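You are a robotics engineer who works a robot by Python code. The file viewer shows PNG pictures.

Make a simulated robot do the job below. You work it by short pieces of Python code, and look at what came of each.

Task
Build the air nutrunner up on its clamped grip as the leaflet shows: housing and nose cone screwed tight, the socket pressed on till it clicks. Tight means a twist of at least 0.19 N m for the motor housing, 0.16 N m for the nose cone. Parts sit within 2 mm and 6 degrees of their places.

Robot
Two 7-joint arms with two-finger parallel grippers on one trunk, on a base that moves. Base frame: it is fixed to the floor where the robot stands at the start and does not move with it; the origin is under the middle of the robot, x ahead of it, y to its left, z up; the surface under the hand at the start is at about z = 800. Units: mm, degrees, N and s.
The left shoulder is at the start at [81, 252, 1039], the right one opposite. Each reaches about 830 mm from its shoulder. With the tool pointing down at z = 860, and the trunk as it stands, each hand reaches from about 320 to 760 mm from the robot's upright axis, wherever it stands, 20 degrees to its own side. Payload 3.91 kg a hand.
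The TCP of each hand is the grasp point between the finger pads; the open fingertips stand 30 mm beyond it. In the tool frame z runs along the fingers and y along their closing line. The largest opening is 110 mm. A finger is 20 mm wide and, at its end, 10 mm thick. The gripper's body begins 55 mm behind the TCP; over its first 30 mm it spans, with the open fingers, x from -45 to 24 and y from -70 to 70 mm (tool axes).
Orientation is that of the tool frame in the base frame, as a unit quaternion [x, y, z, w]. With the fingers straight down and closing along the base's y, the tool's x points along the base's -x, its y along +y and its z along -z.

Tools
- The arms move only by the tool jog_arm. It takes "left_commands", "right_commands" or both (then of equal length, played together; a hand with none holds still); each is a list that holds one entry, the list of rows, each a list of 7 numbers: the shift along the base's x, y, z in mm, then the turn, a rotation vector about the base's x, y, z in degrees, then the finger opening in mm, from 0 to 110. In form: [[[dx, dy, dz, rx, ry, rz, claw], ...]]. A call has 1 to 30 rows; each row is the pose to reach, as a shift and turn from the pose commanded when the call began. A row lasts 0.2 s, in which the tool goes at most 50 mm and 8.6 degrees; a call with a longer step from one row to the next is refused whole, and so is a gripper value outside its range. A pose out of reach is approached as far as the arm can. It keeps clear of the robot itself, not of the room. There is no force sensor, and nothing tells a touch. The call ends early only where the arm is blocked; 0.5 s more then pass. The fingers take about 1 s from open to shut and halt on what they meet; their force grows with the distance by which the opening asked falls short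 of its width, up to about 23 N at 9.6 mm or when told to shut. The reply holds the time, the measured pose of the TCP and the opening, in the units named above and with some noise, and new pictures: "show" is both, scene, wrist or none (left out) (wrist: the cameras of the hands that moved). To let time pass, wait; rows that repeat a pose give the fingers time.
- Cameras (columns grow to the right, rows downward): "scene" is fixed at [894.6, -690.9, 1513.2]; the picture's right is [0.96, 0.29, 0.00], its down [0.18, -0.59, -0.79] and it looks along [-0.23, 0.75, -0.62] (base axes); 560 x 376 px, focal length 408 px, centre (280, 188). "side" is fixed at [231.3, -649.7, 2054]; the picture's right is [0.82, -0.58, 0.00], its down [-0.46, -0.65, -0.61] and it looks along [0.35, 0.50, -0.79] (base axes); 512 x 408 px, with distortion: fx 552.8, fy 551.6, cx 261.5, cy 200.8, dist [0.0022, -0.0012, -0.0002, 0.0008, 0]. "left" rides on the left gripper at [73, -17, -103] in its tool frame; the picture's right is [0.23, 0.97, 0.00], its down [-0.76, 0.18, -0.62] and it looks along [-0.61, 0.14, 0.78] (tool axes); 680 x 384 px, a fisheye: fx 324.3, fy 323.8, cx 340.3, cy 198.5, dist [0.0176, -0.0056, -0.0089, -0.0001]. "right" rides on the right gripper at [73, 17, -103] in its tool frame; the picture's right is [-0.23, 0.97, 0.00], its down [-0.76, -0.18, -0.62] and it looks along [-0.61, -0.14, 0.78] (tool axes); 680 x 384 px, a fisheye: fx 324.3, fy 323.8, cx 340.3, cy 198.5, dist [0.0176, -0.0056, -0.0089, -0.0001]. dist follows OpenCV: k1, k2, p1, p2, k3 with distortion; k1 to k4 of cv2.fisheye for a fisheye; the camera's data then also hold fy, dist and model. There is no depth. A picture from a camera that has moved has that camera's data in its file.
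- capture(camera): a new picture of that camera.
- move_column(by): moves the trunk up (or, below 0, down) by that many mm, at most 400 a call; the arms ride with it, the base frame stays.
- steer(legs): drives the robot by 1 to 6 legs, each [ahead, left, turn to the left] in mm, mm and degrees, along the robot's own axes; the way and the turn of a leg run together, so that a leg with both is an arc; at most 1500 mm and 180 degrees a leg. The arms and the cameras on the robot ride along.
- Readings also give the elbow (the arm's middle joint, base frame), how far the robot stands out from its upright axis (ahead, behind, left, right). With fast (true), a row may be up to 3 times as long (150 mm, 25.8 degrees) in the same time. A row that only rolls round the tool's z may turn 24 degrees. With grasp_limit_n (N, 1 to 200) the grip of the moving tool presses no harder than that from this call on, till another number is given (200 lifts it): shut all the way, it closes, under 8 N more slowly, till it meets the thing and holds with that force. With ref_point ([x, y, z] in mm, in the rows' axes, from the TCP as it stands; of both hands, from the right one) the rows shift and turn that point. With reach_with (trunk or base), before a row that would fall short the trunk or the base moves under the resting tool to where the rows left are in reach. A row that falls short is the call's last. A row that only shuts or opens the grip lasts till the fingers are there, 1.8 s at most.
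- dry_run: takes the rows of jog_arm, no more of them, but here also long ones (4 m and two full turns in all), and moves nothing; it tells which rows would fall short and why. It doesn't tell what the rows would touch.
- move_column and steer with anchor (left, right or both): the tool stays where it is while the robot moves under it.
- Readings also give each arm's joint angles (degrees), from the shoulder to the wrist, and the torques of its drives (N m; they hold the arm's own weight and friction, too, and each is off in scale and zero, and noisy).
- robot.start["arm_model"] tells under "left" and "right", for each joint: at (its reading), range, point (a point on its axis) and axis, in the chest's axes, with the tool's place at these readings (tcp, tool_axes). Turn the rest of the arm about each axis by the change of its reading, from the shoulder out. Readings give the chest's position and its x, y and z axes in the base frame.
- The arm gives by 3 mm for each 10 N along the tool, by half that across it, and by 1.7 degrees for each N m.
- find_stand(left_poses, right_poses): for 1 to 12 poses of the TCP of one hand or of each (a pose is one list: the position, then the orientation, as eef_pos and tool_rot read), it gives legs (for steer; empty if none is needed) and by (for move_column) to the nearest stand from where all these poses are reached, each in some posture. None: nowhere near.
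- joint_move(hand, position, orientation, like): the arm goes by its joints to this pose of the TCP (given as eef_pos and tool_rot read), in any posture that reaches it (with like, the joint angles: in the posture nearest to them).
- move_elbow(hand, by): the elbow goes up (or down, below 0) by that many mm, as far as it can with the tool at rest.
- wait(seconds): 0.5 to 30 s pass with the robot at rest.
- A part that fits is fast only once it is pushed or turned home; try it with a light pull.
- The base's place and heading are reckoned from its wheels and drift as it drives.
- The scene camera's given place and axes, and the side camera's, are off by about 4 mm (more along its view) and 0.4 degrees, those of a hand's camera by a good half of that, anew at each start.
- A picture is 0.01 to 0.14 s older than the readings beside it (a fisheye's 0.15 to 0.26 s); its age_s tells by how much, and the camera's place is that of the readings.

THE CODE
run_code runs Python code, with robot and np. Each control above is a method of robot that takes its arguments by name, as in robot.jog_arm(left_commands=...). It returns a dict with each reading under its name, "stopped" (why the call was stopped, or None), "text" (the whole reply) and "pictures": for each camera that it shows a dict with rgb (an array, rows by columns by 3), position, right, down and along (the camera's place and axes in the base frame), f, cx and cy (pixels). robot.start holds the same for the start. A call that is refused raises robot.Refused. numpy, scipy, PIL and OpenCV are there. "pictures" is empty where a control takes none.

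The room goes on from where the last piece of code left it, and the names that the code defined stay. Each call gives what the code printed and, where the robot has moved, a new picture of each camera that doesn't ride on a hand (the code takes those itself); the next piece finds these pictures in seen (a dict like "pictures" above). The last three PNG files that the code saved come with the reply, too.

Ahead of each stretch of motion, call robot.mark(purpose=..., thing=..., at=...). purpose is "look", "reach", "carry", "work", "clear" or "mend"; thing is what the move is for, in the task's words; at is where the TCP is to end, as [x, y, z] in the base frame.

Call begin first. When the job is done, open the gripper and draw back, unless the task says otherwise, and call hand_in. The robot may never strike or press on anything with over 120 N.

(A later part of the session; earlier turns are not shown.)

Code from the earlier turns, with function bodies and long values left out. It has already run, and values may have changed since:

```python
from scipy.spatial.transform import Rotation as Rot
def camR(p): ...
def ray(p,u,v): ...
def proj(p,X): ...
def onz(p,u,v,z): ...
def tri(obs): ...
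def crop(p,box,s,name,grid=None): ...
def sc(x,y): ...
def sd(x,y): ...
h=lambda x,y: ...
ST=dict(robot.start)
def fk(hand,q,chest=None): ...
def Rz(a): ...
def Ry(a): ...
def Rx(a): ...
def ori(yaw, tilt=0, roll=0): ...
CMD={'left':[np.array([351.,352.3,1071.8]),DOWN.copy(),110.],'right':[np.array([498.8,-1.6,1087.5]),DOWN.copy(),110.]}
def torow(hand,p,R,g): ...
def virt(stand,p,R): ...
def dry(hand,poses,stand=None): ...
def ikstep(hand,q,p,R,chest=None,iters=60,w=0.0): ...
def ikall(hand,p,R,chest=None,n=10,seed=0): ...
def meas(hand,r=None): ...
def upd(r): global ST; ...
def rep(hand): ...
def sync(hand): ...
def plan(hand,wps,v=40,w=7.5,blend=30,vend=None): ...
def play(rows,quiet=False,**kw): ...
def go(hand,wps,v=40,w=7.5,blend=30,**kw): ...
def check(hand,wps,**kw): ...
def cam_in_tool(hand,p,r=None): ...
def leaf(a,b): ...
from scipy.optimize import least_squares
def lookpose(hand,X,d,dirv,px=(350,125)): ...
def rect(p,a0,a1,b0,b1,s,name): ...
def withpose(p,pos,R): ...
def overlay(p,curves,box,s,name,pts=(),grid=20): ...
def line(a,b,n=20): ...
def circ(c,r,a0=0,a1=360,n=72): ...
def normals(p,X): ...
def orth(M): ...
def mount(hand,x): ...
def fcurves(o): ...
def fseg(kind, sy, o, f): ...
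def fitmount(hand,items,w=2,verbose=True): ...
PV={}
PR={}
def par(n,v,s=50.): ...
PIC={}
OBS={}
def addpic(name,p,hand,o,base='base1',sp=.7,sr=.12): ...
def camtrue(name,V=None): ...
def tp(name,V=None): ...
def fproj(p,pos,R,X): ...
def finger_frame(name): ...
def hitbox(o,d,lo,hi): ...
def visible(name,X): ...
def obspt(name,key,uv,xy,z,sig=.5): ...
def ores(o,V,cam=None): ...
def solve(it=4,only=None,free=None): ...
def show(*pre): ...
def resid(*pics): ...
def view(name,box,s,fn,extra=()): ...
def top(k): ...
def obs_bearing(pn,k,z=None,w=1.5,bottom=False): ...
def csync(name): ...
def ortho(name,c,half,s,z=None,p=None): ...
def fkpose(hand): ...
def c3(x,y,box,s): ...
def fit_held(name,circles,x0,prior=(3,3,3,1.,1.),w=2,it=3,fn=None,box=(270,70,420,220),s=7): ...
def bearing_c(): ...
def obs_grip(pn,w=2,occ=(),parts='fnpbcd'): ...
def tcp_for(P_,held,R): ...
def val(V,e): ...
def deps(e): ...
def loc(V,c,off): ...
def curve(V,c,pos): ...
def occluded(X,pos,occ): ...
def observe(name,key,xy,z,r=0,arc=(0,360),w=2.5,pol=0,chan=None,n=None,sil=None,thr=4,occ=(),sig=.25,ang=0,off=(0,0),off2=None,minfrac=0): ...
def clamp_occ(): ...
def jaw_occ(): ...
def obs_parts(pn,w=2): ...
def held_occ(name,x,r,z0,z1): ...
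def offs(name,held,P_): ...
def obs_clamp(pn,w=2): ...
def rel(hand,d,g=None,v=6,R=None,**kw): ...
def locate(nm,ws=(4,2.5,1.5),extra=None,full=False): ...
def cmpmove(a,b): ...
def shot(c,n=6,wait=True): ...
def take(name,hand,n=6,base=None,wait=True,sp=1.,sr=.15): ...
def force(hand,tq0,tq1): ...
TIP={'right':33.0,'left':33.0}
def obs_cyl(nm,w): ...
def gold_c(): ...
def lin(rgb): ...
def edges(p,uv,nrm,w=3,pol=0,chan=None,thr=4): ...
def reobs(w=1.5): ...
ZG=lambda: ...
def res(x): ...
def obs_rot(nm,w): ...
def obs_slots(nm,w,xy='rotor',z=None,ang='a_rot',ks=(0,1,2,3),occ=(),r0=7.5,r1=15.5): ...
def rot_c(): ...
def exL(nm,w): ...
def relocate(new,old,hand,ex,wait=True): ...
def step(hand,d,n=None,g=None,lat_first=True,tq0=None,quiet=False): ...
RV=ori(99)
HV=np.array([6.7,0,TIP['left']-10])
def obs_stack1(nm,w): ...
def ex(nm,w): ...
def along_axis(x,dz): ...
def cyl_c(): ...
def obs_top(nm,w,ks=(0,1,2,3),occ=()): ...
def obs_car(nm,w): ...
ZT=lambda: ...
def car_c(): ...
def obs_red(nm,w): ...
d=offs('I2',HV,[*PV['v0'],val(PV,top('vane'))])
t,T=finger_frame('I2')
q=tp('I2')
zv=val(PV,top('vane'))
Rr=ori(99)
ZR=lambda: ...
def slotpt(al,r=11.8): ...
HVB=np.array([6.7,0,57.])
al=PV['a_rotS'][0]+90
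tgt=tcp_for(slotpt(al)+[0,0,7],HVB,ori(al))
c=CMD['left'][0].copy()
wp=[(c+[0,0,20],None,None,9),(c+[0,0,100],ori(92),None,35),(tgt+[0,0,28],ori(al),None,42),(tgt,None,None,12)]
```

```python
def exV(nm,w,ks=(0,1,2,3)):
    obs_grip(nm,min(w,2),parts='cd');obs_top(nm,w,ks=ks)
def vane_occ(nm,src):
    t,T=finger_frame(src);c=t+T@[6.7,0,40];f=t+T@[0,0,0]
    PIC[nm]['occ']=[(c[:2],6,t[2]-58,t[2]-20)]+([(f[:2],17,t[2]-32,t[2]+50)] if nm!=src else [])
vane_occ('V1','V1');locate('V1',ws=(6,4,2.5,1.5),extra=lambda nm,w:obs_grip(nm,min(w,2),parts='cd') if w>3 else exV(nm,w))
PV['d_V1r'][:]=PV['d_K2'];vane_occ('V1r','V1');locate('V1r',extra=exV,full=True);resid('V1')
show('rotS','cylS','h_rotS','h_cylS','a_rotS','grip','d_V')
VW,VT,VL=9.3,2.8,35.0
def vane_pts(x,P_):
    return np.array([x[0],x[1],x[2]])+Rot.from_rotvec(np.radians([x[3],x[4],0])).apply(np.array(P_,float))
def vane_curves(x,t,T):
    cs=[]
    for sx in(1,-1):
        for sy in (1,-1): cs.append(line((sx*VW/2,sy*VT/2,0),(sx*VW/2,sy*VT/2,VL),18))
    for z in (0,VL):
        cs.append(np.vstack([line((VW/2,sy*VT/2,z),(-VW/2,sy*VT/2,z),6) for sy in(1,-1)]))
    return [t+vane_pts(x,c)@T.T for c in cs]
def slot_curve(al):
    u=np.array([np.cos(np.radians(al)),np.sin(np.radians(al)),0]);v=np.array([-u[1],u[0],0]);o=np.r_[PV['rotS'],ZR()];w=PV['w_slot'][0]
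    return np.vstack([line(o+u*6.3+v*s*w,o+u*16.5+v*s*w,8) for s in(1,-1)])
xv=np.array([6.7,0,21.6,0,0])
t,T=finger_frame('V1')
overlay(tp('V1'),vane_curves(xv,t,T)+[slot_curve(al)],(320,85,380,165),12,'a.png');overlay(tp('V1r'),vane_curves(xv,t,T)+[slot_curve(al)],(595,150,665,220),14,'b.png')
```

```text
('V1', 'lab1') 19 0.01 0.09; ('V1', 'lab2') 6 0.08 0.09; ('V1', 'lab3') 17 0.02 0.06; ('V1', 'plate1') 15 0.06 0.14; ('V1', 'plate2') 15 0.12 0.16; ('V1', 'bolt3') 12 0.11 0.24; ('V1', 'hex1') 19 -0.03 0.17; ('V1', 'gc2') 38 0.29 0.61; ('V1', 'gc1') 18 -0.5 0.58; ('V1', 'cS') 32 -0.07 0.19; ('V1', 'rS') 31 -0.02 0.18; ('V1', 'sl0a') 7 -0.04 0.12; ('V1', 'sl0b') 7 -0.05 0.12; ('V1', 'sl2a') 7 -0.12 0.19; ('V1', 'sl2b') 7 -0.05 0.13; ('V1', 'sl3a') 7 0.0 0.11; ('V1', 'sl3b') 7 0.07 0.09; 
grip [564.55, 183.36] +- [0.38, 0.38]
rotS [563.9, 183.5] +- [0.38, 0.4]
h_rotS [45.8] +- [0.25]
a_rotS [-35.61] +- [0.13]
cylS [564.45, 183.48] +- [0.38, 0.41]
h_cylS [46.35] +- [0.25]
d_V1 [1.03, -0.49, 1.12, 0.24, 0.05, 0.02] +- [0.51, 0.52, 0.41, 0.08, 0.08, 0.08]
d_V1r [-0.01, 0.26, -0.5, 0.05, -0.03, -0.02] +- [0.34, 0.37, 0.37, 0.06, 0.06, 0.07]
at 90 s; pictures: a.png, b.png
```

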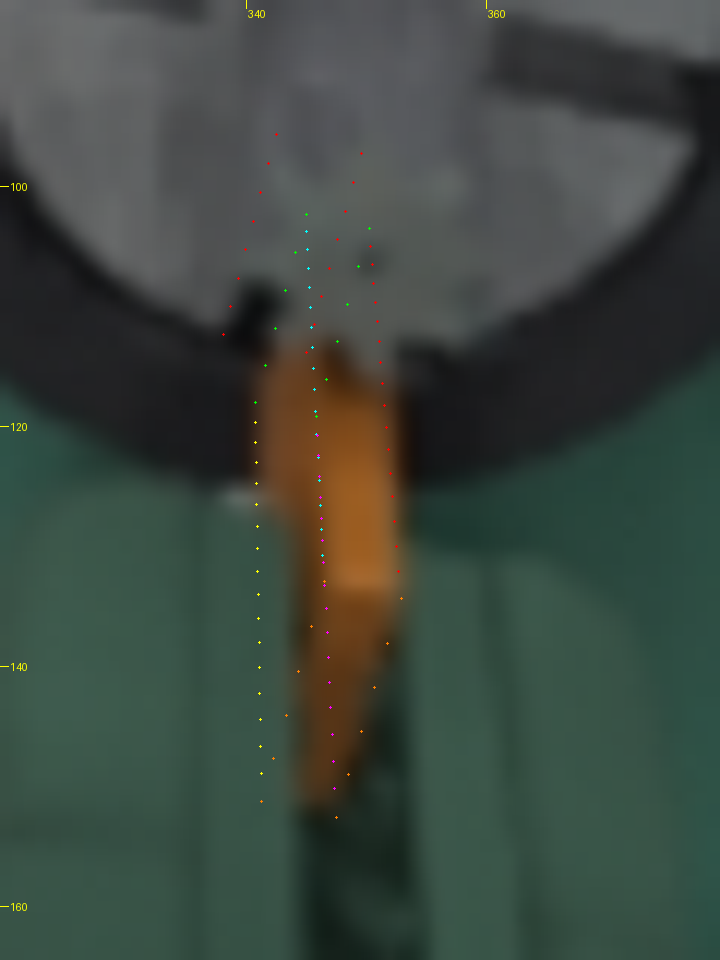

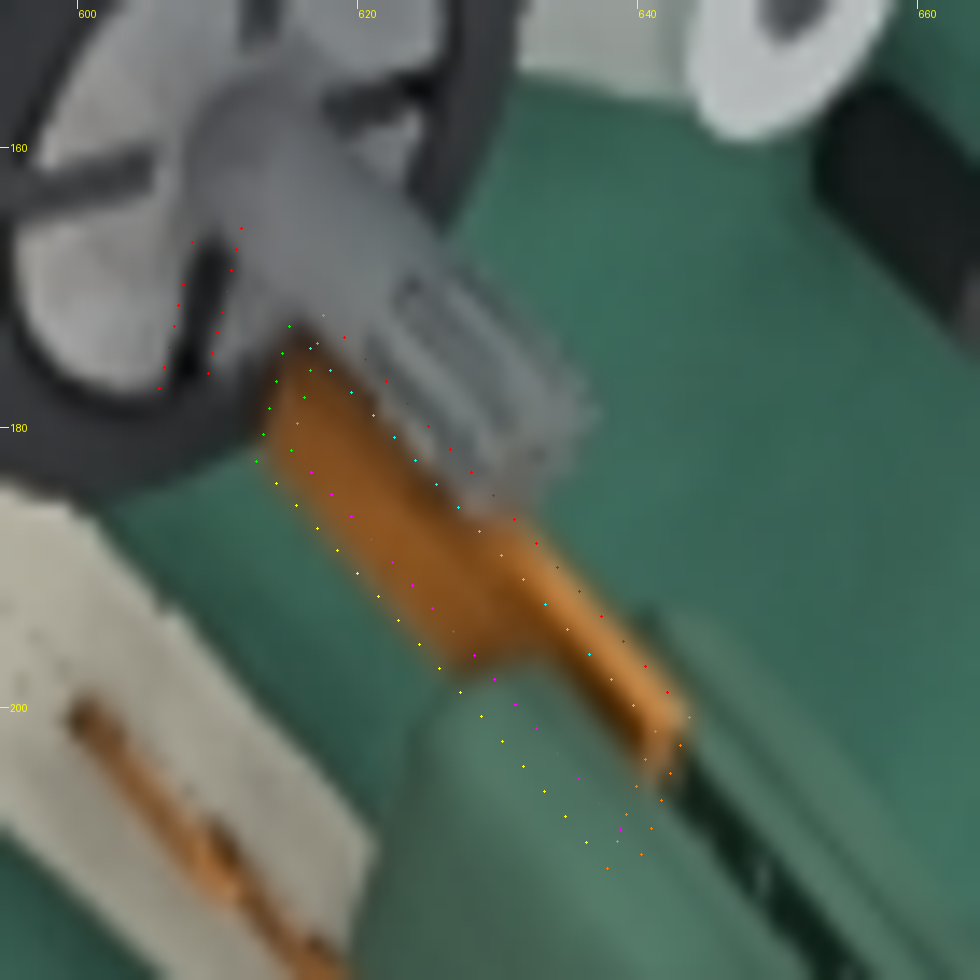

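```python
def fit_vane(src,views,x0,prior=(1,.3,1,.7,1.5),verbose=True):
    t,T=finger_frame(src);x=np.array(x0,float);xp=x.copy();o=PIC[src]['o']/2;hs_=np.array([VW/2,VT/2,VL/2]);ctr=np.array([0,0,VL/2])
    for it in range(3):
        ob=[]
        for nm in views:
            q=tp(nm);ct=(q['position']-t)@T;cv=ct-x[:3]-ctr
            for a in range(3):
                b,c_=[k for k in range(3) if k!=a]
                for sb in(1,-1):
                    for sc in(1,-1):
                        if (sb*cv[b]>hs_[b])==(sc*cv[c_]>hs_[c_]): continue
                        if a==1: n=3;m=.9
                        else: n=14 if a==2 else 6;m=1.2
                        P_=np.zeros((n,3));P_[:,a]=np.linspace(-hs_[a]+m,hs_[a]-m,n);P_[:,b]=sb*hs_[b];P_[:,c_]=sc*hs_[c_];P_+=ctr
                        Xt=vane_pts(x,P_);X=t+Xt@T.T;uv,nr=normals(q,X);cc=proj(q,t+T@vane_pts(x,ctr));nr*=np.sign(((uv-cc)*nr).sum(1))[:,None]
                        e,ok,bb=edges(PIC[nm],uv,nr,2 if it==0 else 1.3,chan=(-1,0,1),thr=3)
                        hid=np.zeros(n,bool)
                        for lo,hi in [((-11,1.,-30),(10.8,13,32.5)),((-11,-13,-30),(10.8,-1.,32.5))]: hid|=hitbox(ct,Xt-ct,lo,hi)
                        hid|=(Xt[:,2]<32.5)&(Xt[:,0]<10.5)
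                        hid|=occluded(X,q['position'],[(PV['rotS'],5.8,ZR(),ZR()+30)])|(X[:,2]<ZR()+1)
                        ok&=~hid
                        if ok.sum()>1: ob.append((q,P_,e,nr,ok,nm,a))
        f=lambda x:np.r_[np.concatenate([((proj(q,t+vane_pts(x,P_)@T.T)-e)*nr).sum(1)[ok]/.45 for q,P_,e,nr,ok,_,_ in ob]+[[]]),(x-xp)/prior]
        x=least_squares(f,x,loss='cauchy').x
    if verbose: print('vane',x.round(2).tolist(),[(nm,a,int(ok.sum()),round(float(np.median(((proj(q,t+vane_pts(x,P_)@T.T)-e)*nr).sum(1)[ok])),2)) for q,P_,e,nr,ok,nm,a in ob])
    return x
def vane_off(src,x,al):
    t,T=finger_frame(src);b=t+T@vane_pts(x,[0,0,VL]);d=slotpt(al)-b;u=np.array([np.cos(np.radians(al)),np.sin(np.radians(al)),0]);v=np.array([-u[1],u[0],0])
    ax=T@(vane_pts(x,[0,0,1])-x[:3])
    print('to slot: radial %.2f across %.2f dz %.2f | yaw err %.2f | lean radial %.2f across %.2f'%(d@u,d@v,d[2],(al-np.degrees(np.arctan2(-T[1,0],-T[0,0]))+180)%360-180,np.degrees(ax@u),np.degrees(ax@v)));return d,ax
xv=fit_vane('V1',['V1','V1r'],[6.7,0,21.6,0,0]);al=PV['a_rotS'][0]+90
d,ax=vane_off('V1',xv,al)
```

```text
vane [6.77, -0.19, 21.51, -0.88, 0.25] [('V1', 2, 6, 0.06), ('V1', 2, 2, 0.09), ('V1r', 0, 6, 0.02), ('V1r', 2, 6, -0.04), ('V1r', 2, 7, 0.01)]
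to slot: radial 0.81 across -1.09 dz -8.31 | yaw err 0.12 | lean radial 0.17 across 0.80
at 90 s; pictures: none, as the robot has not moved
```

```python
def vane_look(new,old,x,al,ks=(0,1,2,3),right=True):
    relocate(new,old,'left',None);vane_occ(new,new);locate(new,ws=(2.5,1.5),extra=lambda nm,w:exV(nm,w,ks));cmpmove(old,new)
    views=[new]
    if right:
        take(new+'r','right',wait=False);PV['d_'+new+'r'][:]=PV['d_K2'];vane_occ(new+'r',new);locate(new+'r',ws=(3,2,1.5),extra=lambda nm,w:exV(nm,w,ks));views.append(new+'r')
    x=fit_vane(new,views,x,prior=(.5,.2,.5,.5,.7));d,ax=vane_off(new,x,al);return x,d
def drop_pics(*names):
    for k in list(OBS):
        if k[0] in names: OBS.pop(k)
tq=PIC['V1']['tq']
m,F=step('left',[.85*d[0],.85*d[1],d[2]+1.8],tq0=tq)
xv,d=vane_look('V2','V1',xv,al)
crop(PIC['V2r'],(590,140,665,215),12,'b.png',20)
```

```text
asked [1.15, 0.02, -6.51] moved [1.65, -0.08, -7.15] force [0.6 1.5 1.3]
vision [ 1.33 -0.19 -7.15] fk [ 1.33 -0.19 -7.15] read [ 2.  -0.4 -6.1] cam [ 2.2  0.4 -5.7] cmd [ 1.15  0.02 -6.51]
vision [ 0.94 -0.57 -7.18] fk [ 1.33 -0.19 -7.15] read [ 2.  -0.4 -6.1] cam [ 2.2  0.4 -5.7] cmd [ 1.15  0.02 -6.51]
vane [6.77, -0.2, 21.27, -0.98, 0.2] [('V2', 2, 3, 0.07), ('V2r', 0, 6, 0.05), ('V2r', 2, 3, -0.07), ('V2r', 2, 6, -0.01)]
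to slot: radial 0.70 across 0.00 dz -1.37 | yaw err 0.05 | lean radial 0.22 across 0.86
at 91 s; pictures: scene, side, b.png
```

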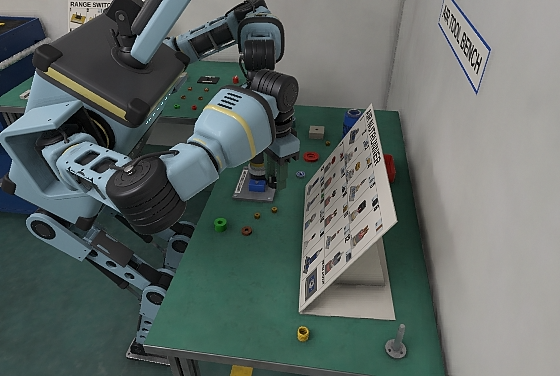

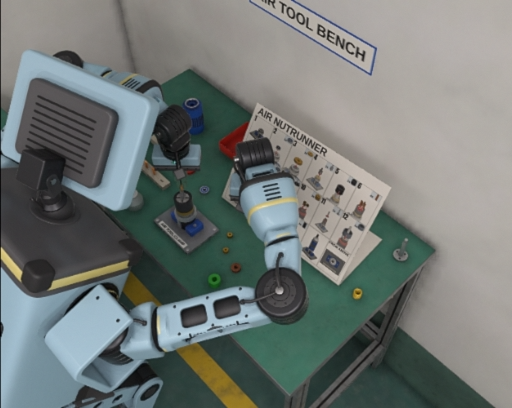

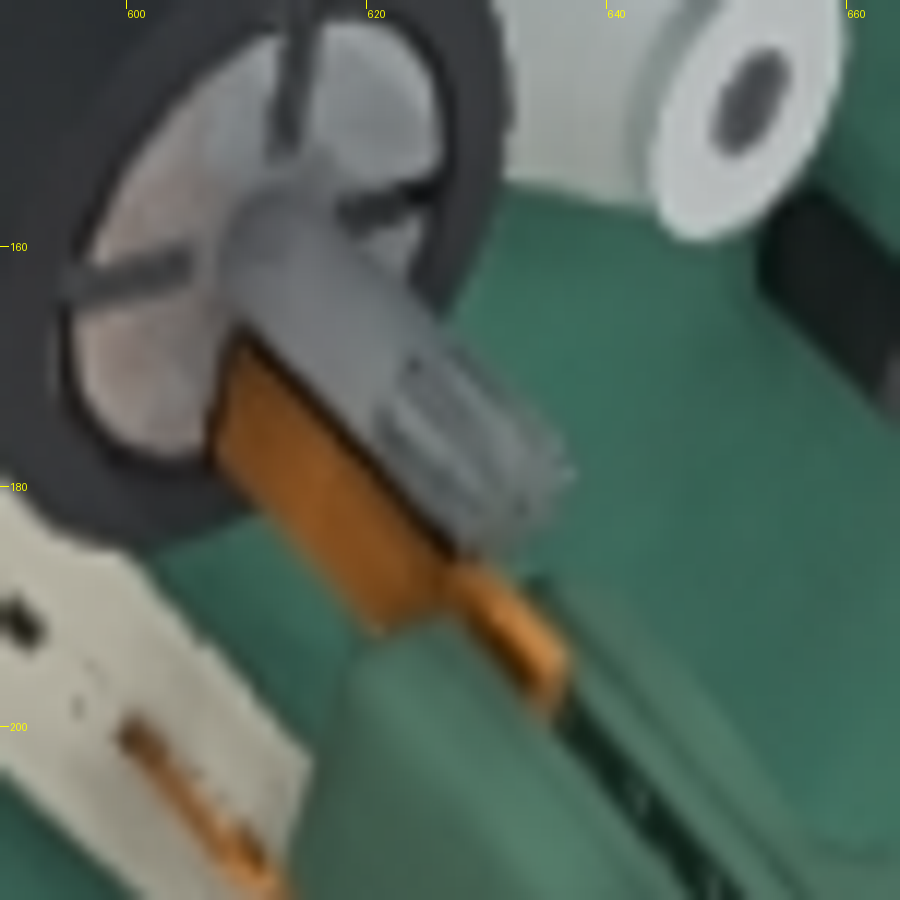

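```python
f0=fkpose('left')[0]
m,F=step('left',[d[0],d[1],-4.5],n=3,tq0=tq)
xv,d=vane_look('V3','V2',xv,al)
crop(PIC['V3r'],(590,140,665,215),12,'b.png',20);print(force('left',tq,PIC['V3']['tq']))
```

```text
asked [0.4, 0.57, -4.5] moved [1.17, 0.09, -4.34] force [-0.2  0.5  1.2]
vision [ 1.49  0.17 -4.34] fk [ 1.49  0.17 -4.34] read [ 0.8  0.7 -4.1] cam [ 0.6  0.2 -3.6] cmd [ 0.4   0.57 -4.5 ]
vision [ 1.    0.5  -4.15] fk [ 1.49  0.17 -4.34] read [ 0.8  0.7 -4.1] cam [ 0.6  0.2 -3.6] cmd [ 0.4   0.57 -4.5 ]
vane [6.78, -0.23, 21.28, -1.03, 0.32] [('V3', 2, 2, 0.05), ('V3r', 2, 4, 0.02)]
to slot: radial -0.29 across 0.52 dz 2.79 | yaw err -0.01 | lean radial 0.19 across 0.93
[0.4 0.5 0.2]
at 92 s; pictures: scene, side, b.png
```

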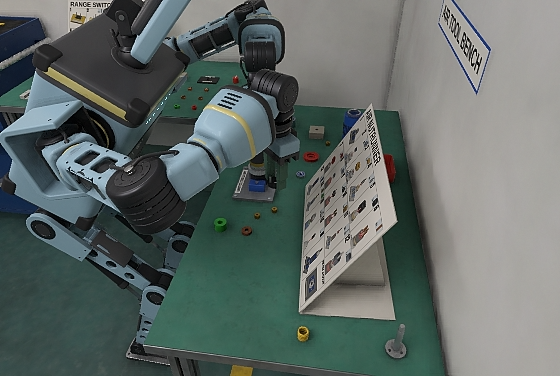

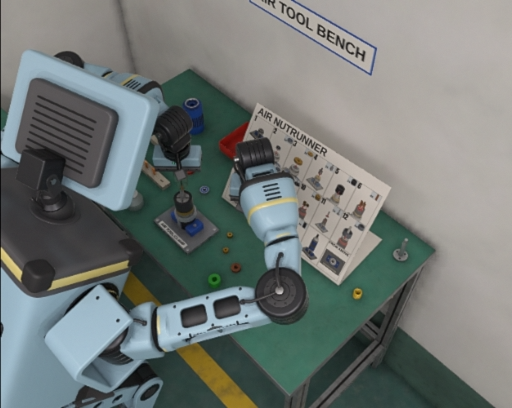

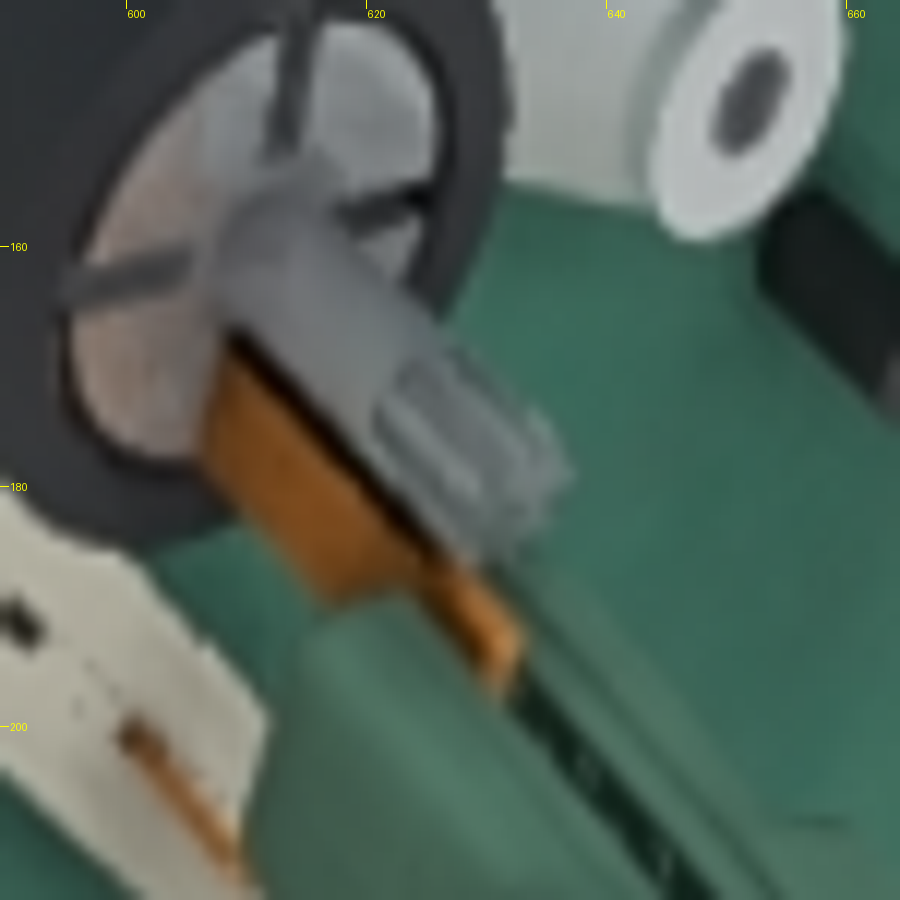

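```python
m,F=step('left',[d[0]*.8,d[1]*.8,-18.5],n=5,tq0=tq)
assert m[2]<-16.5 and F[2]<5
def release_vane_and_reach(k):
    c=CMD['left'][0].copy();Rr=CMD['left'][1]
    robot.mark(purpose='clear',thing=f'vane {k}',at=(c+[0,0,40]).tolist())
    play({'left':[(c,Rr,7),(c,Rr,10),(c+Rr@[-1,0,0]+[0,0,4],Rr,12),(c+Rr@[-3,0,0]+[0,0,20],Rr,14),(c+Rr@[-3,0,0]+[0,0,38],Rr,16)]},quiet=True)
def reach_vane(i,via):
    tgt=tcp_for([*PV[f'v{i}'],val(PV,top('vane'))],HV,RV)
    robot.mark(purpose='reach',thing=f'vane {i+1}',at=tgt.tolist())
    go('left',via+[(tgt+[0,0,45],RV,16,42),(tgt+[0,0,2],None,15,15)],w=8.3,blend=25)
csync('V3');CMD['left'][0]=CMD['left'][0]+m
release_vane_and_reach(1)
reach_vane(1,[([574,270,1000],ori(75),None,40)])
take('I4','left');take('W1r','right',wait=False)
crop(PIC['W1r'],(580,125,655,200),12,'b.png',20);crop(PIC['I4'],(320,95,380,165),14,'c.png',10)
```

```text
asked [-0.47, 0.06, -18.5] moved [-0.0, 1.18, -18.84] force [1.  0.1 0.8]
left t 98.4 pos [572.4 395.4 860.9] meas-cmd [0.97, -0.16, -1.82] drot [-0.41, 0.05, -0.24] open 15.2 q [140.0, 44.0, -109.0, 112.0, -82.0, 79.0, -26.0]
at 99 s; pictures: scene, side, b.png, c.png
```

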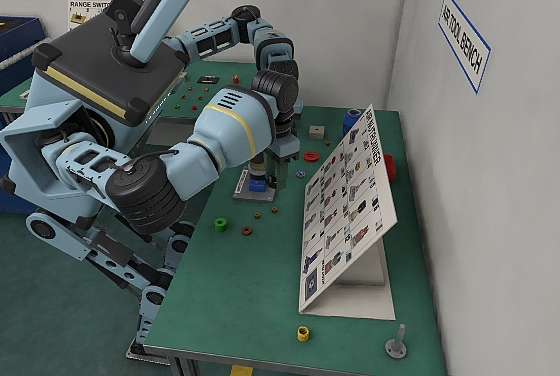

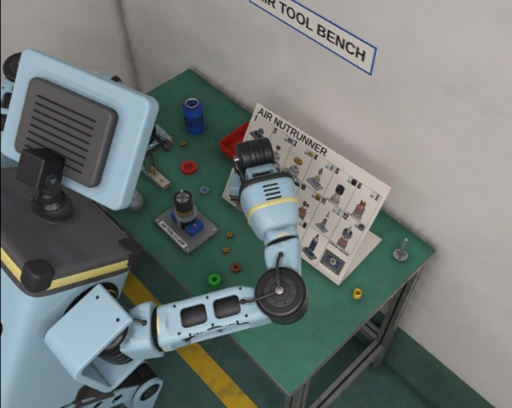

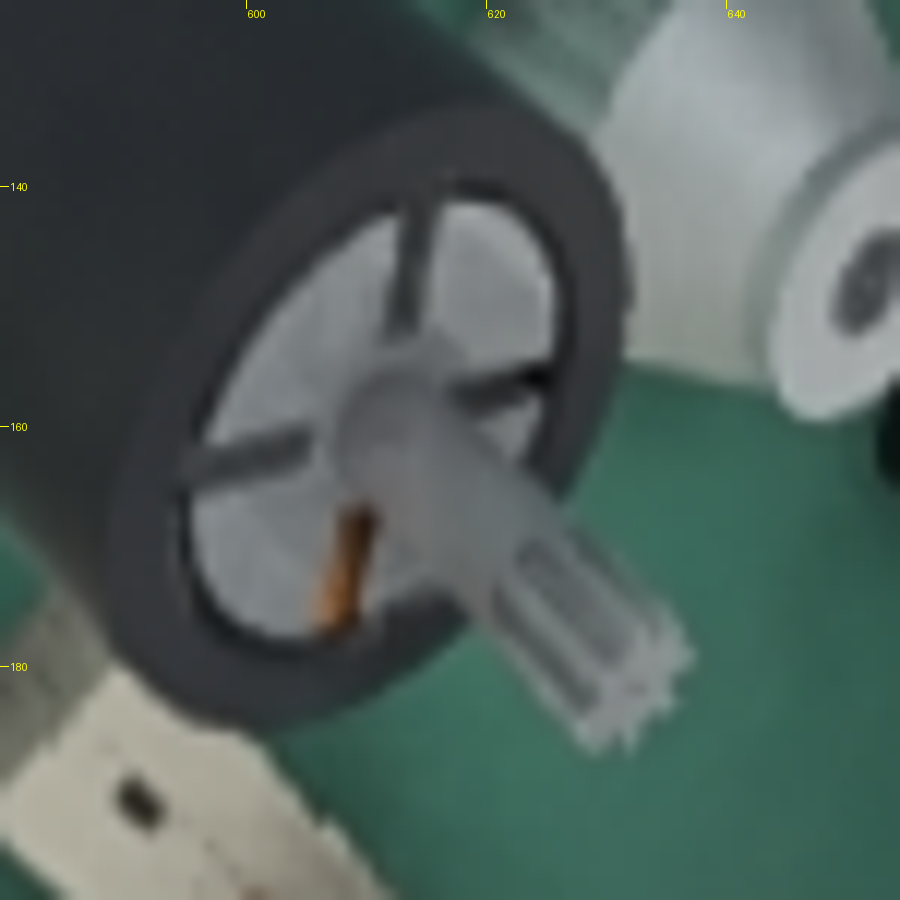

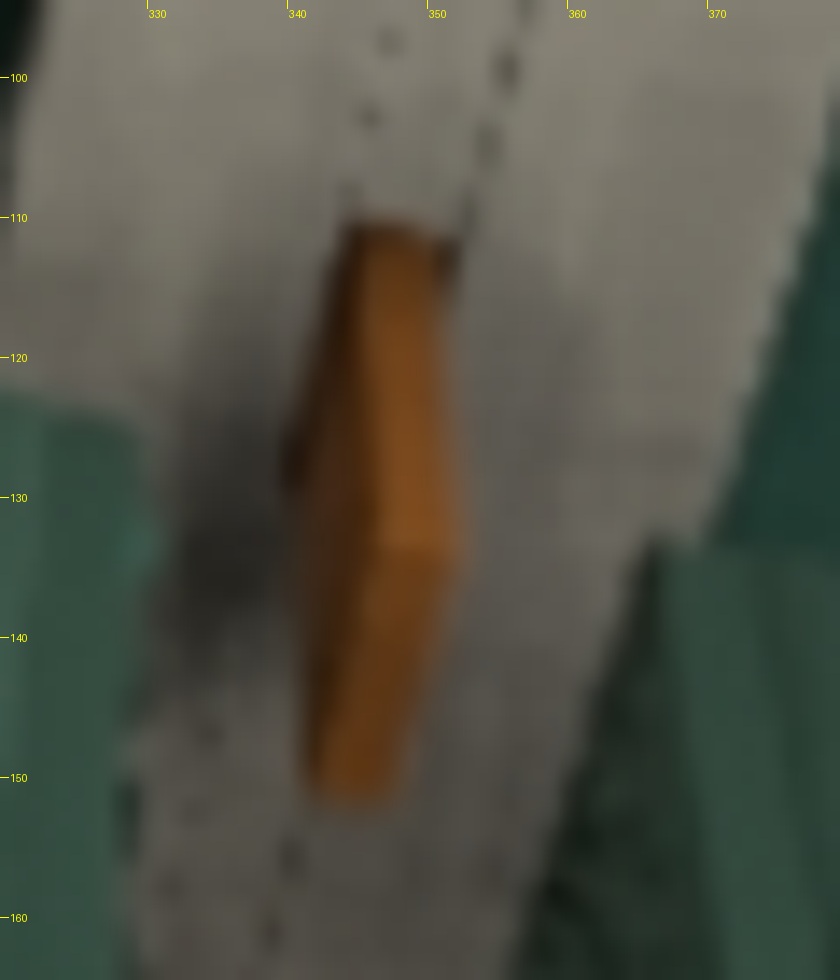

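```python
def freeze(n,s=.05): PR[n]=(PV[n].copy(),np.ones(len(PV[n]))*s)
def renew_rotor(nm,ks):
    for k in list(OBS):
        if k[1][:2] in('sl','rS','cS') and k[0] not in('G1','G2'): OBS.pop(k)
    for n in('rotS','cylS'): PR[n]=(PV[n].copy(),np.array([.4,.4]))
    PR['a_rotS']=(PV['a_rotS'].copy(),np.array([3.]))
    PV['d_'+nm][:]=PV['d_K2'];locate(nm,extra=lambda nm,w:obs_grip(nm,min(w,2),parts='bcd'))
    for w in (2.5,1.5): obs_top(nm,w,ks=ks);solve(2,only=[nm],free=['rotS','cylS','a_rotS','d_'+nm])
    show('rotS','cylS','a_rotS')
drop_pics('V2','V2r','V3','V3r');freeze('h_rotS');freeze('h_cylS')
renew_rotor('W1r',(0,2,3))
def vane_pick_offset(nm,i,uv):
    locate(nm,ws=(6,4,2.5,1.5),extra=obs_red);resid(nm)
    X=onz(tp(nm),*uv,val(PV,top('vane')));print('seen',X[:2],'model',PV[f'v{i}'])
    return offs(nm,HV,X)
d=vane_pick_offset('I4',1,(346.8,142.7))
```

```text
rotS [564.09, 183.42] +- [0.14, 0.18]
a_rotS [-35.94] +- [0.3]
cylS [564.42, 183.48] +- [0.17, 0.24]
('I4', 'pl3h') 12 0.05 0.19; ('I4', 'nt') 70 0.0 0.11; ('I4', 'redo') 34 -0.11 0.23; ('I4', 'redb') 13 -0.13 1.02; 
seen [572.3 389.3] model [572.5 388.9]
target-held [-0.53, 1.32, -2.87] tool [-1.42, 0.33, 2.86] tilt [0.07, -0.61] tcp [571.8 394.9 863.5]
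at 99 s; pictures: none, as the robot has not moved
```

```python
def pick_carry_vane(nm,i,d,al,extra_via=()):
    t,T=finger_frame(nm);X=t+T@HV+d;csync(nm);c=tcp_for(X,HV,RV)
    play({'left':[(c,RV,12),(c,RV,9),(c,RV,6),(c,RV,0)]},grasp_limit_n=10)
    assert 1.2<ST['left_opening']<3.5
    tgt=tcp_for(slotpt(al)+[0,0,6],HVB,ori(al))
    robot.mark(purpose='carry',thing=f'vane {i+1}',at=(tgt-[0,0,28]).tolist())
    mid=99+(al-99)*.25
    wp=[(c+[0,0,20],None,None,9),(c+[0,-10,115],ori(mid),None,35),(tgt+[0,0,34],ori(al),None,42),(tgt,None,None,12)]
    r=check('left',wp);assert 'every row' in r['text']
    go('left',wp,blend=18,w=8.3)
def vane_first_look(nm,al,ks):
    take(nm,'left');take(nm+'r','right',wait=False)
    vane_occ(nm,nm);locate(nm,ws=(6,4,2.5,1.5),extra=lambda n,w:obs_grip(n,min(w,2),parts='cd') if w>5 else exV(n,w,ks))
    PV['d_'+nm+'r'][:]=PV['d_K2'];vane_occ(nm+'r',nm);locate(nm+'r',extra=lambda n,w:exV(n,w,ks))
    solve(2,only=[nm,nm+'r'],free=['rotS','cylS','a_rotS','d_'+nm,'d_'+nm+'r']);resid(nm);show('rotS','a_rotS')
    x=fit_vane(nm,[nm,nm+'r'],[6.7,-.1,21.6,-.5,0]);al=al+((PV['a_rotS'][0]-al+45)%90-45);d,ax=vane_off(nm,x,al)
    t,T=finger_frame(nm)
    overlay(tp(nm),vane_curves(x,t,T)+[slot_curve(al)],(300,45,400,165),8,'a.png');overlay(tp(nm+'r'),vane_curves(x,t,T)+[slot_curve(al)],(585,130,675,220),11,'b.png')
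    return x,d,al
al=PV['a_rotS'][0]+180
pick_carry_vane('I4',1,d,al)
xv,d,al=vane_first_look('V4',al,(0,2,3))
```

```text
left t 100.1 pos [571.7 397.6 858.2] meas-cmd [0.46, 1.65, -2.52] drot [0.38, 0.27, 0.57] open 2.3 q [140.0, 44.0, -109.0, 112.0, -82.0, 79.0, -25.0]
13 rows; every row is in reach
left t 103.1 pos [550.1 194.8 985.7] meas-cmd [0.98, 0.52, -3.3] drot [0.22, 0.29, 0.42] open 2.5 q [151.0, 15.0, -97.0, 103.0, -64.0, 85.0, 40.0]
('V4', 'lab0') 6 0.02 0.07; ('V4', 'lab1') 7 0.1 0.11; ('V4', 'lab3') 9 -0.01 0.07; ('V4', 'plate0') 17 -0.11 0.15; ('V4', 'plate2') 30 0.05 0.13; ('V4', 'bolt0') 9 0.87 0.82; ('V4', 'bolt2') 13 -0.08 0.21; ('V4', 'hex1') 18 -0.03 0.2; ('V4', 'gc2') 39 0.24 1.0; ('V4', 'gc1') 32 -0.29 0.53; ('V4', 'cS') 33 0.0 0.15; ('V4', 'rS') 30 -0.05 0.32; ('V4', 'sl0a') 7 0.09 0.12; ('V4', 'sl0b') 7 0.12 0.14; ('V4', 'sl3a') 7 -0.07 0.12; ('V4', 'sl3b') 7 -0.15 0.14; ('V4', 'bolt3') 9 -0.09 0.84; 
rotS [564.34, 183.53] +- [0.12, 0.12]
a_rotS [-36.17] +- [0.23]
vane [6.82, 0.16, 20.36, 0.07, 1.19] [('V4', 2, 6, -0.06), ('V4', 2, 2, 0.02), ('V4r', 0, 5, 0.01), ('V4r', 2, 4, 0.14), ('V4r', 2, 7, 0.08)]
to slot: radial 0.85 across 0.06 dz -6.80 | yaw err -0.40 | lean radial -0.89 across -0.45
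at 104 s; pictures: scene, side, a.png, b.png
```

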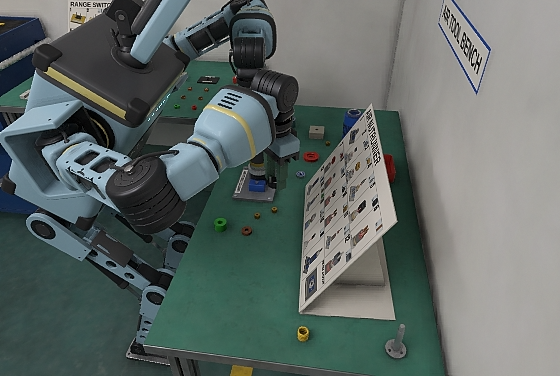

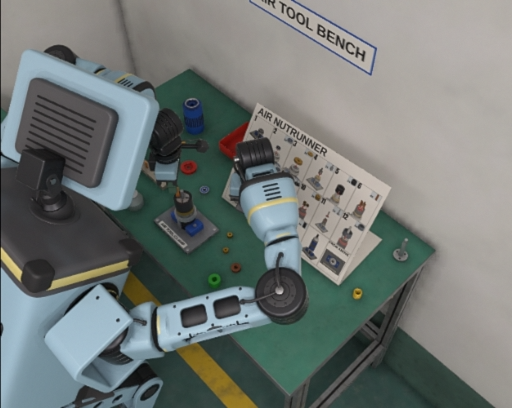

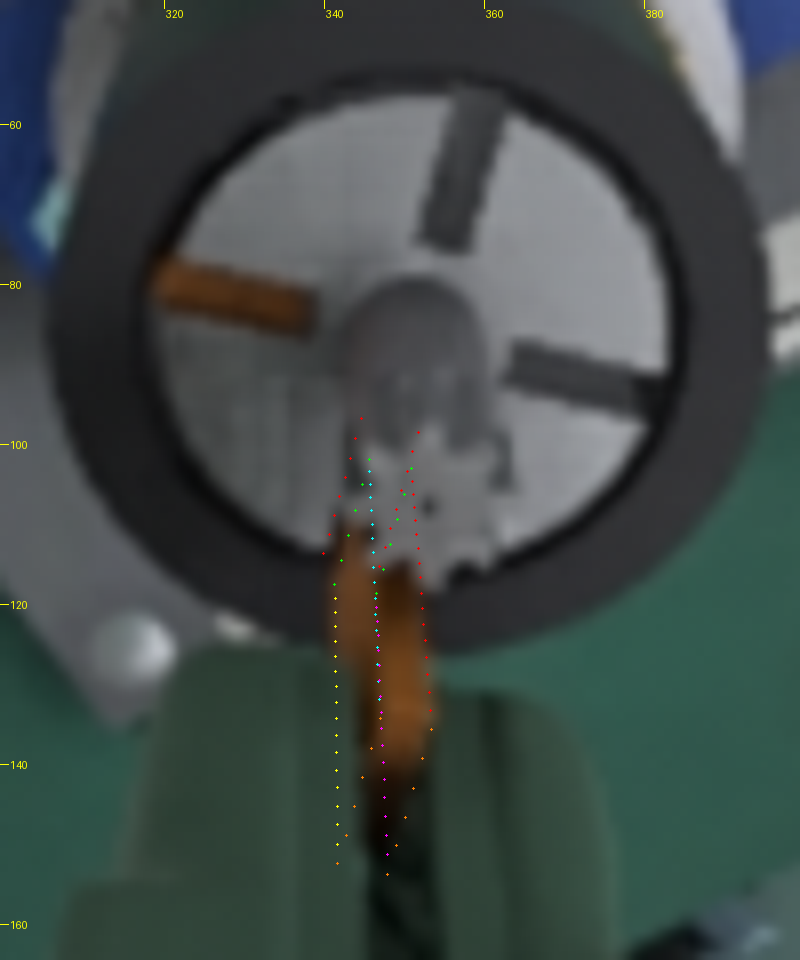

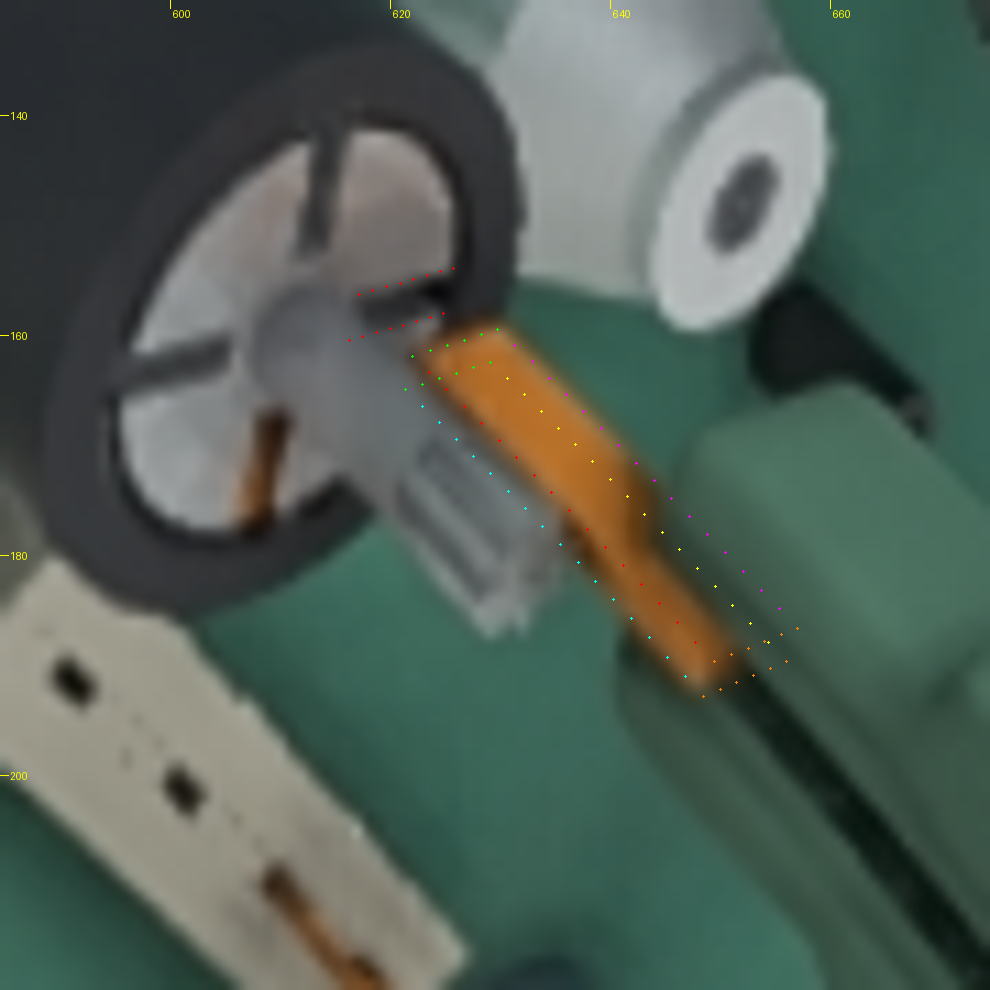

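```python
def relocate(new,old,hand,ex,wait=True):
    take(new,hand,wait=wait);P0=PIC[old];PIC[new]['occ']=P0.get('occ',[])
    t0,T0=finger_frame(old);f0,F0=P0['fk'];f1,F1=PIC[new]['fk']
    want_t=t0+(f1-f0);want_T=F1@F0.T@T0
    for i in range(3):
        t,T=finger_frame(new);PV['d_'+new][3:]+=np.degrees(Rot.from_matrix(want_T@T.T).as_rotvec());t,T=finger_frame(new);PV['d_'+new][:3]+=want_t-t
    if ex is not None: locate(new,ws=(3,2,1.5),extra=ex);cmpmove(old,new)
def insert_vane(nm,x,d,al,ks):
    tq=PIC[nm]['tq']
    m,F=step('left',[.85*d[0],.85*d[1],d[2]+2.0],tq0=tq)
    x,d=vane_look(nm+'a',nm,x,al,ks);last=nm+'a'
    m,F=step('left',[.8*d[0],.8*d[1],d[2]-3.2],n=3,tq0=tq)
    x2,d=vane_look(nm+'b',last,x,al,ks);F=force('left',tq,PIC[nm+'b']['tq']);print(F)
    crop(PIC[nm+'br'],(585,130,675,220),10,'b.png',20)
    return x2,d,F
xv,d,F=insert_vane('V4',xv,d,al,(0,3))
```

```text
asked [-0.61, 0.38, -4.8] moved [-0.21, -0.49, -4.42] force [0.5 0.3 1.4]
vision [ 0.14  0.05 -4.33] fk [-0.39 -0.26 -4.41] read [ 0.2  0.2 -3.6] cam [-0.5 -1.8 -5.5] cmd [-0.61  0.38 -4.8 ]
vane [6.88, 0.28, 20.41, -0.02, 1.24] [('V4a', 2, 4, -0.07), ('V4ar', 0, 6, -0.03), ('V4ar', 2, 3, 0.24), ('V4ar', 2, 7, -0.01)]
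to slot: radial 1.03 across 0.02 dz -2.41 | yaw err -0.43 | lean radial -0.95 across -0.38
asked [-0.68, 0.47, -5.61] moved [-0.7, 0.01, -4.63] force [ 0.6 -1.2  1.5]
vision [-1.08  0.5  -5.12] fk [-0.41  0.57 -4.44] read [-1.3 -0.1 -5.4] cam [-1.6  3.5 -5.4] cmd [-0.68  0.47 -5.61]
vane [6.99, 0.28, 20.41, 0.03, 1.35] [('V4b', 2, 3, -0.03), ('V4br', 2, 2, 0.18), ('V4br', 2, 5, 0.09)]
to slot: radial 0.15 across -0.20 dz 2.68 | yaw err -0.40 | lean radial -1.17 across -0.42
[ 0.8 -0.6  1.1]
at 106 s; pictures: scene, side, b.png
```

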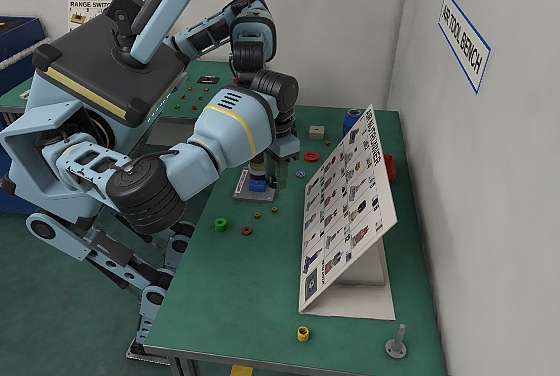

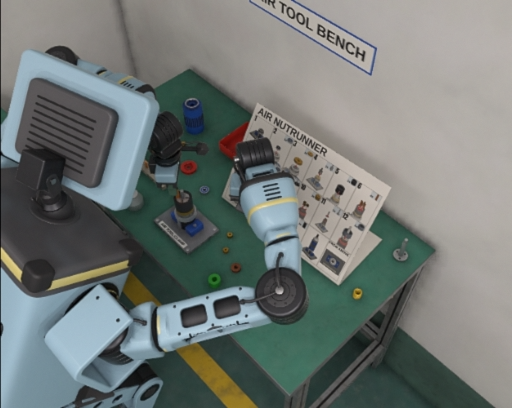

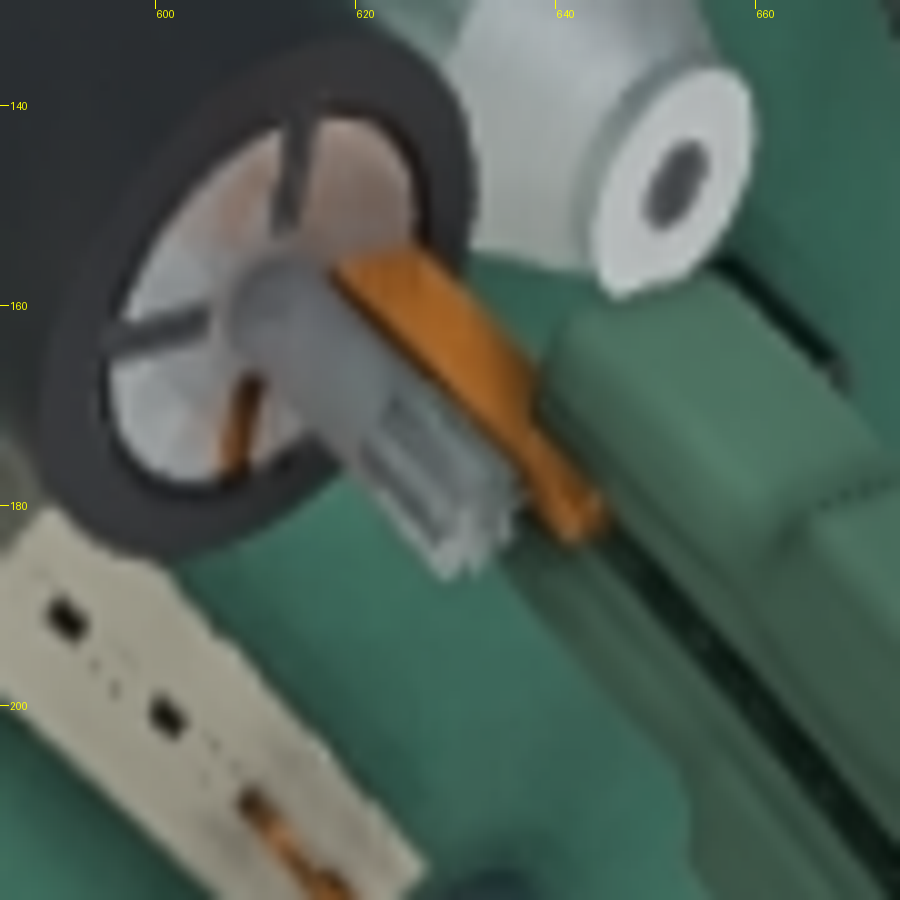

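```python
def finish_vane(nm,k,x,d):
    t,T=finger_frame(nm);room=t[2]-TIP['left']-(ZG()+PV['h_cylS'][0])
    m,F=step('left',[d[0]*.5,d[1]*.5,-(room-3)],n=5,tq0=PIC[nm]['tq'])
    assert m[2]<-(room-5) and F[2]<5
    csync(nm);CMD['left'][0]=CMD['left'][0]+m
    release_vane_and_reach(k)
finish_vane('V4b',2,xv,d)
reach_vane(2,[([560,285,1000],ori(120),None,40)])
take('I5','left');take('W2r','right',wait=False)
drop_pics('V4a','V4ar','V4b','V4br');renew_rotor('W2r',(0,3))
crop(PIC['W2r'],(580,125,655,200),10,'b.png',20);crop(PIC['I5'],(320,95,380,165),14,'c.png',10)
```

```text
asked [-0.0, 0.12, -17.58] moved [0.36, 0.45, -18.47] force [ 0.8  0.9 -1.5]
left t 112.0 pos [566.5 432.2 860.2] meas-cmd [0.75, 0.69, -2.52] drot [0.21, 0.42, 0.33] open 16.0 q [134.0, 51.0, -102.0, 113.0, -85.0, 84.0, -30.0]
rotS [564.23, 183.51] +- [0.15, 0.18]
a_rotS [-36.22] +- [0.45]
cylS [564.17, 183.64] +- [0.17, 0.24]
at 113 s; pictures: scene, side, b.png, c.png
```

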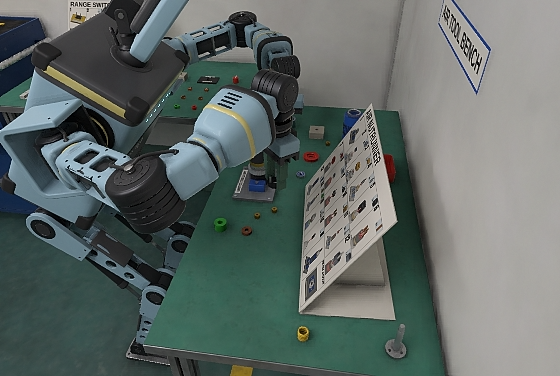

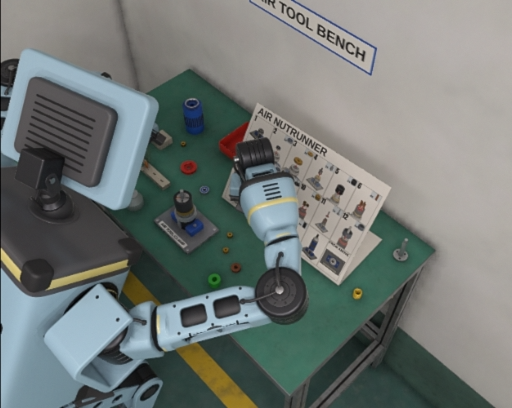

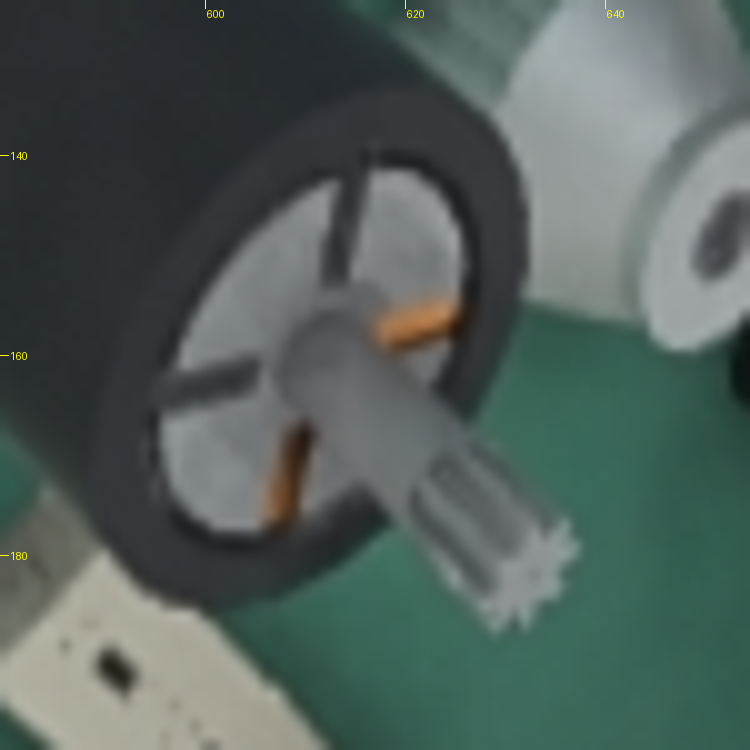

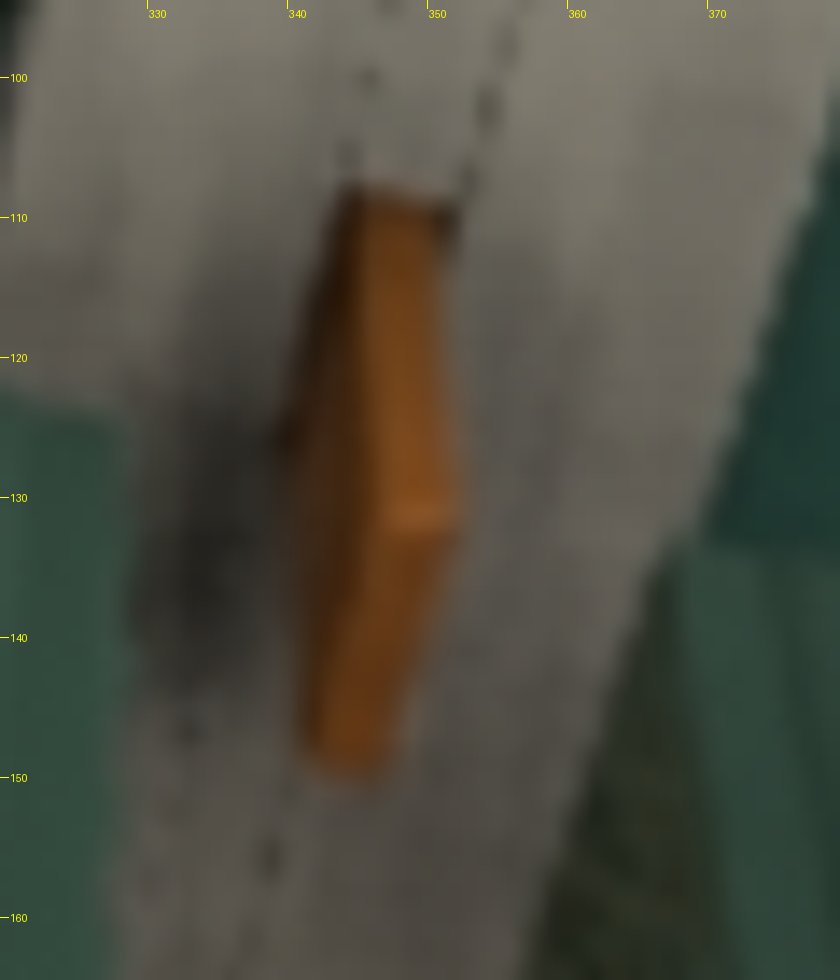

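```python
d=vane_pick_offset('I5',2,(346.6,140.8))
assert np.linalg.norm(d)<5
al=PV['a_rotS'][0]+270
pick_carry_vane('I5',2,d,al)
xv,d,al=vane_first_look('V5',al,(0,3))
```

```text
('I5', 'nt') 70 0.02 0.1; ('I5', 'pl3h') 12 0.06 0.09; 
seen [566.6 424.9] model [566.8 424.9]
target-held [0.07, 0.16, -2.15] tool [-0.14, -0.1, 2.15] tilt [-0.21, 0.08] tcp [565.5 431.3 862.9]
left t 113.6 pos [566.2 432.6 858.6] meas-cmd [0.68, 1.12, -2.12] drot [0.38, 0.27, -0.08] open 2.4 q [134.0, 51.0, -102.0, 113.0, -85.0, 84.0, -30.0]
23 rows; every row is in reach
left t 118.6 pos [552.8 170.8 985.6] meas-cmd [-0.5, 2.21, -3.4] drot [-0.46, -0.11, -0.04] open 2.3 q [152.0, 11.0, -98.0, 100.0, -62.0, 83.0, 129.0]
('V5', 'lab1') 15 0.13 0.16; ('V5', 'lab2') 6 0.15 0.15; ('V5', 'lab3') 21 0.02 0.1; ('V5', 'plate0') 10 0.1 0.13; ('V5', 'plate1') 18 -0.2 0.27; ('V5', 'plate2') 5 -0.28 0.31; ('V5', 'bolt1') 11 0.18 0.33; ('V5', 'bolt3') 13 0.1 0.37; ('V5', 'hex0') 20 -0.08 0.25; ('V5', 'gc2') 35 0.2 0.94; ('V5', 'gc1') 33 -0.27 0.46; ('V5', 'cS') 22 -0.04 0.33; ('V5', 'rS') 26 0.05 0.2; ('V5', 'sl0a') 7 -0.08 0.12; ('V5', 'sl0b') 7 -0.02 0.14; 
rotS [564.21, 183.98] +- [0.11, 0.13]
a_rotS [-36.27] +- [0.33]
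vane [6.95, 0.02, 20.77, 0.17, -0.36] [('V5', 0, 3, 0.03), ('V5', 2, 6, -0.83), ('V5', 2, 2, -0.21), ('V5r', 0, 5, -0.1), ('V5r', 1, 3, 0.03), ('V5r', 2, 5, 0.14), ('V5r', 2, 5, 0.28)]
to slot: radial 0.06 across 1.95 dz -7.71 | yaw err 0.29 | lean radial 0.36 across 0.06
at 119 s; pictures: scene, side, a.png, b.png
```

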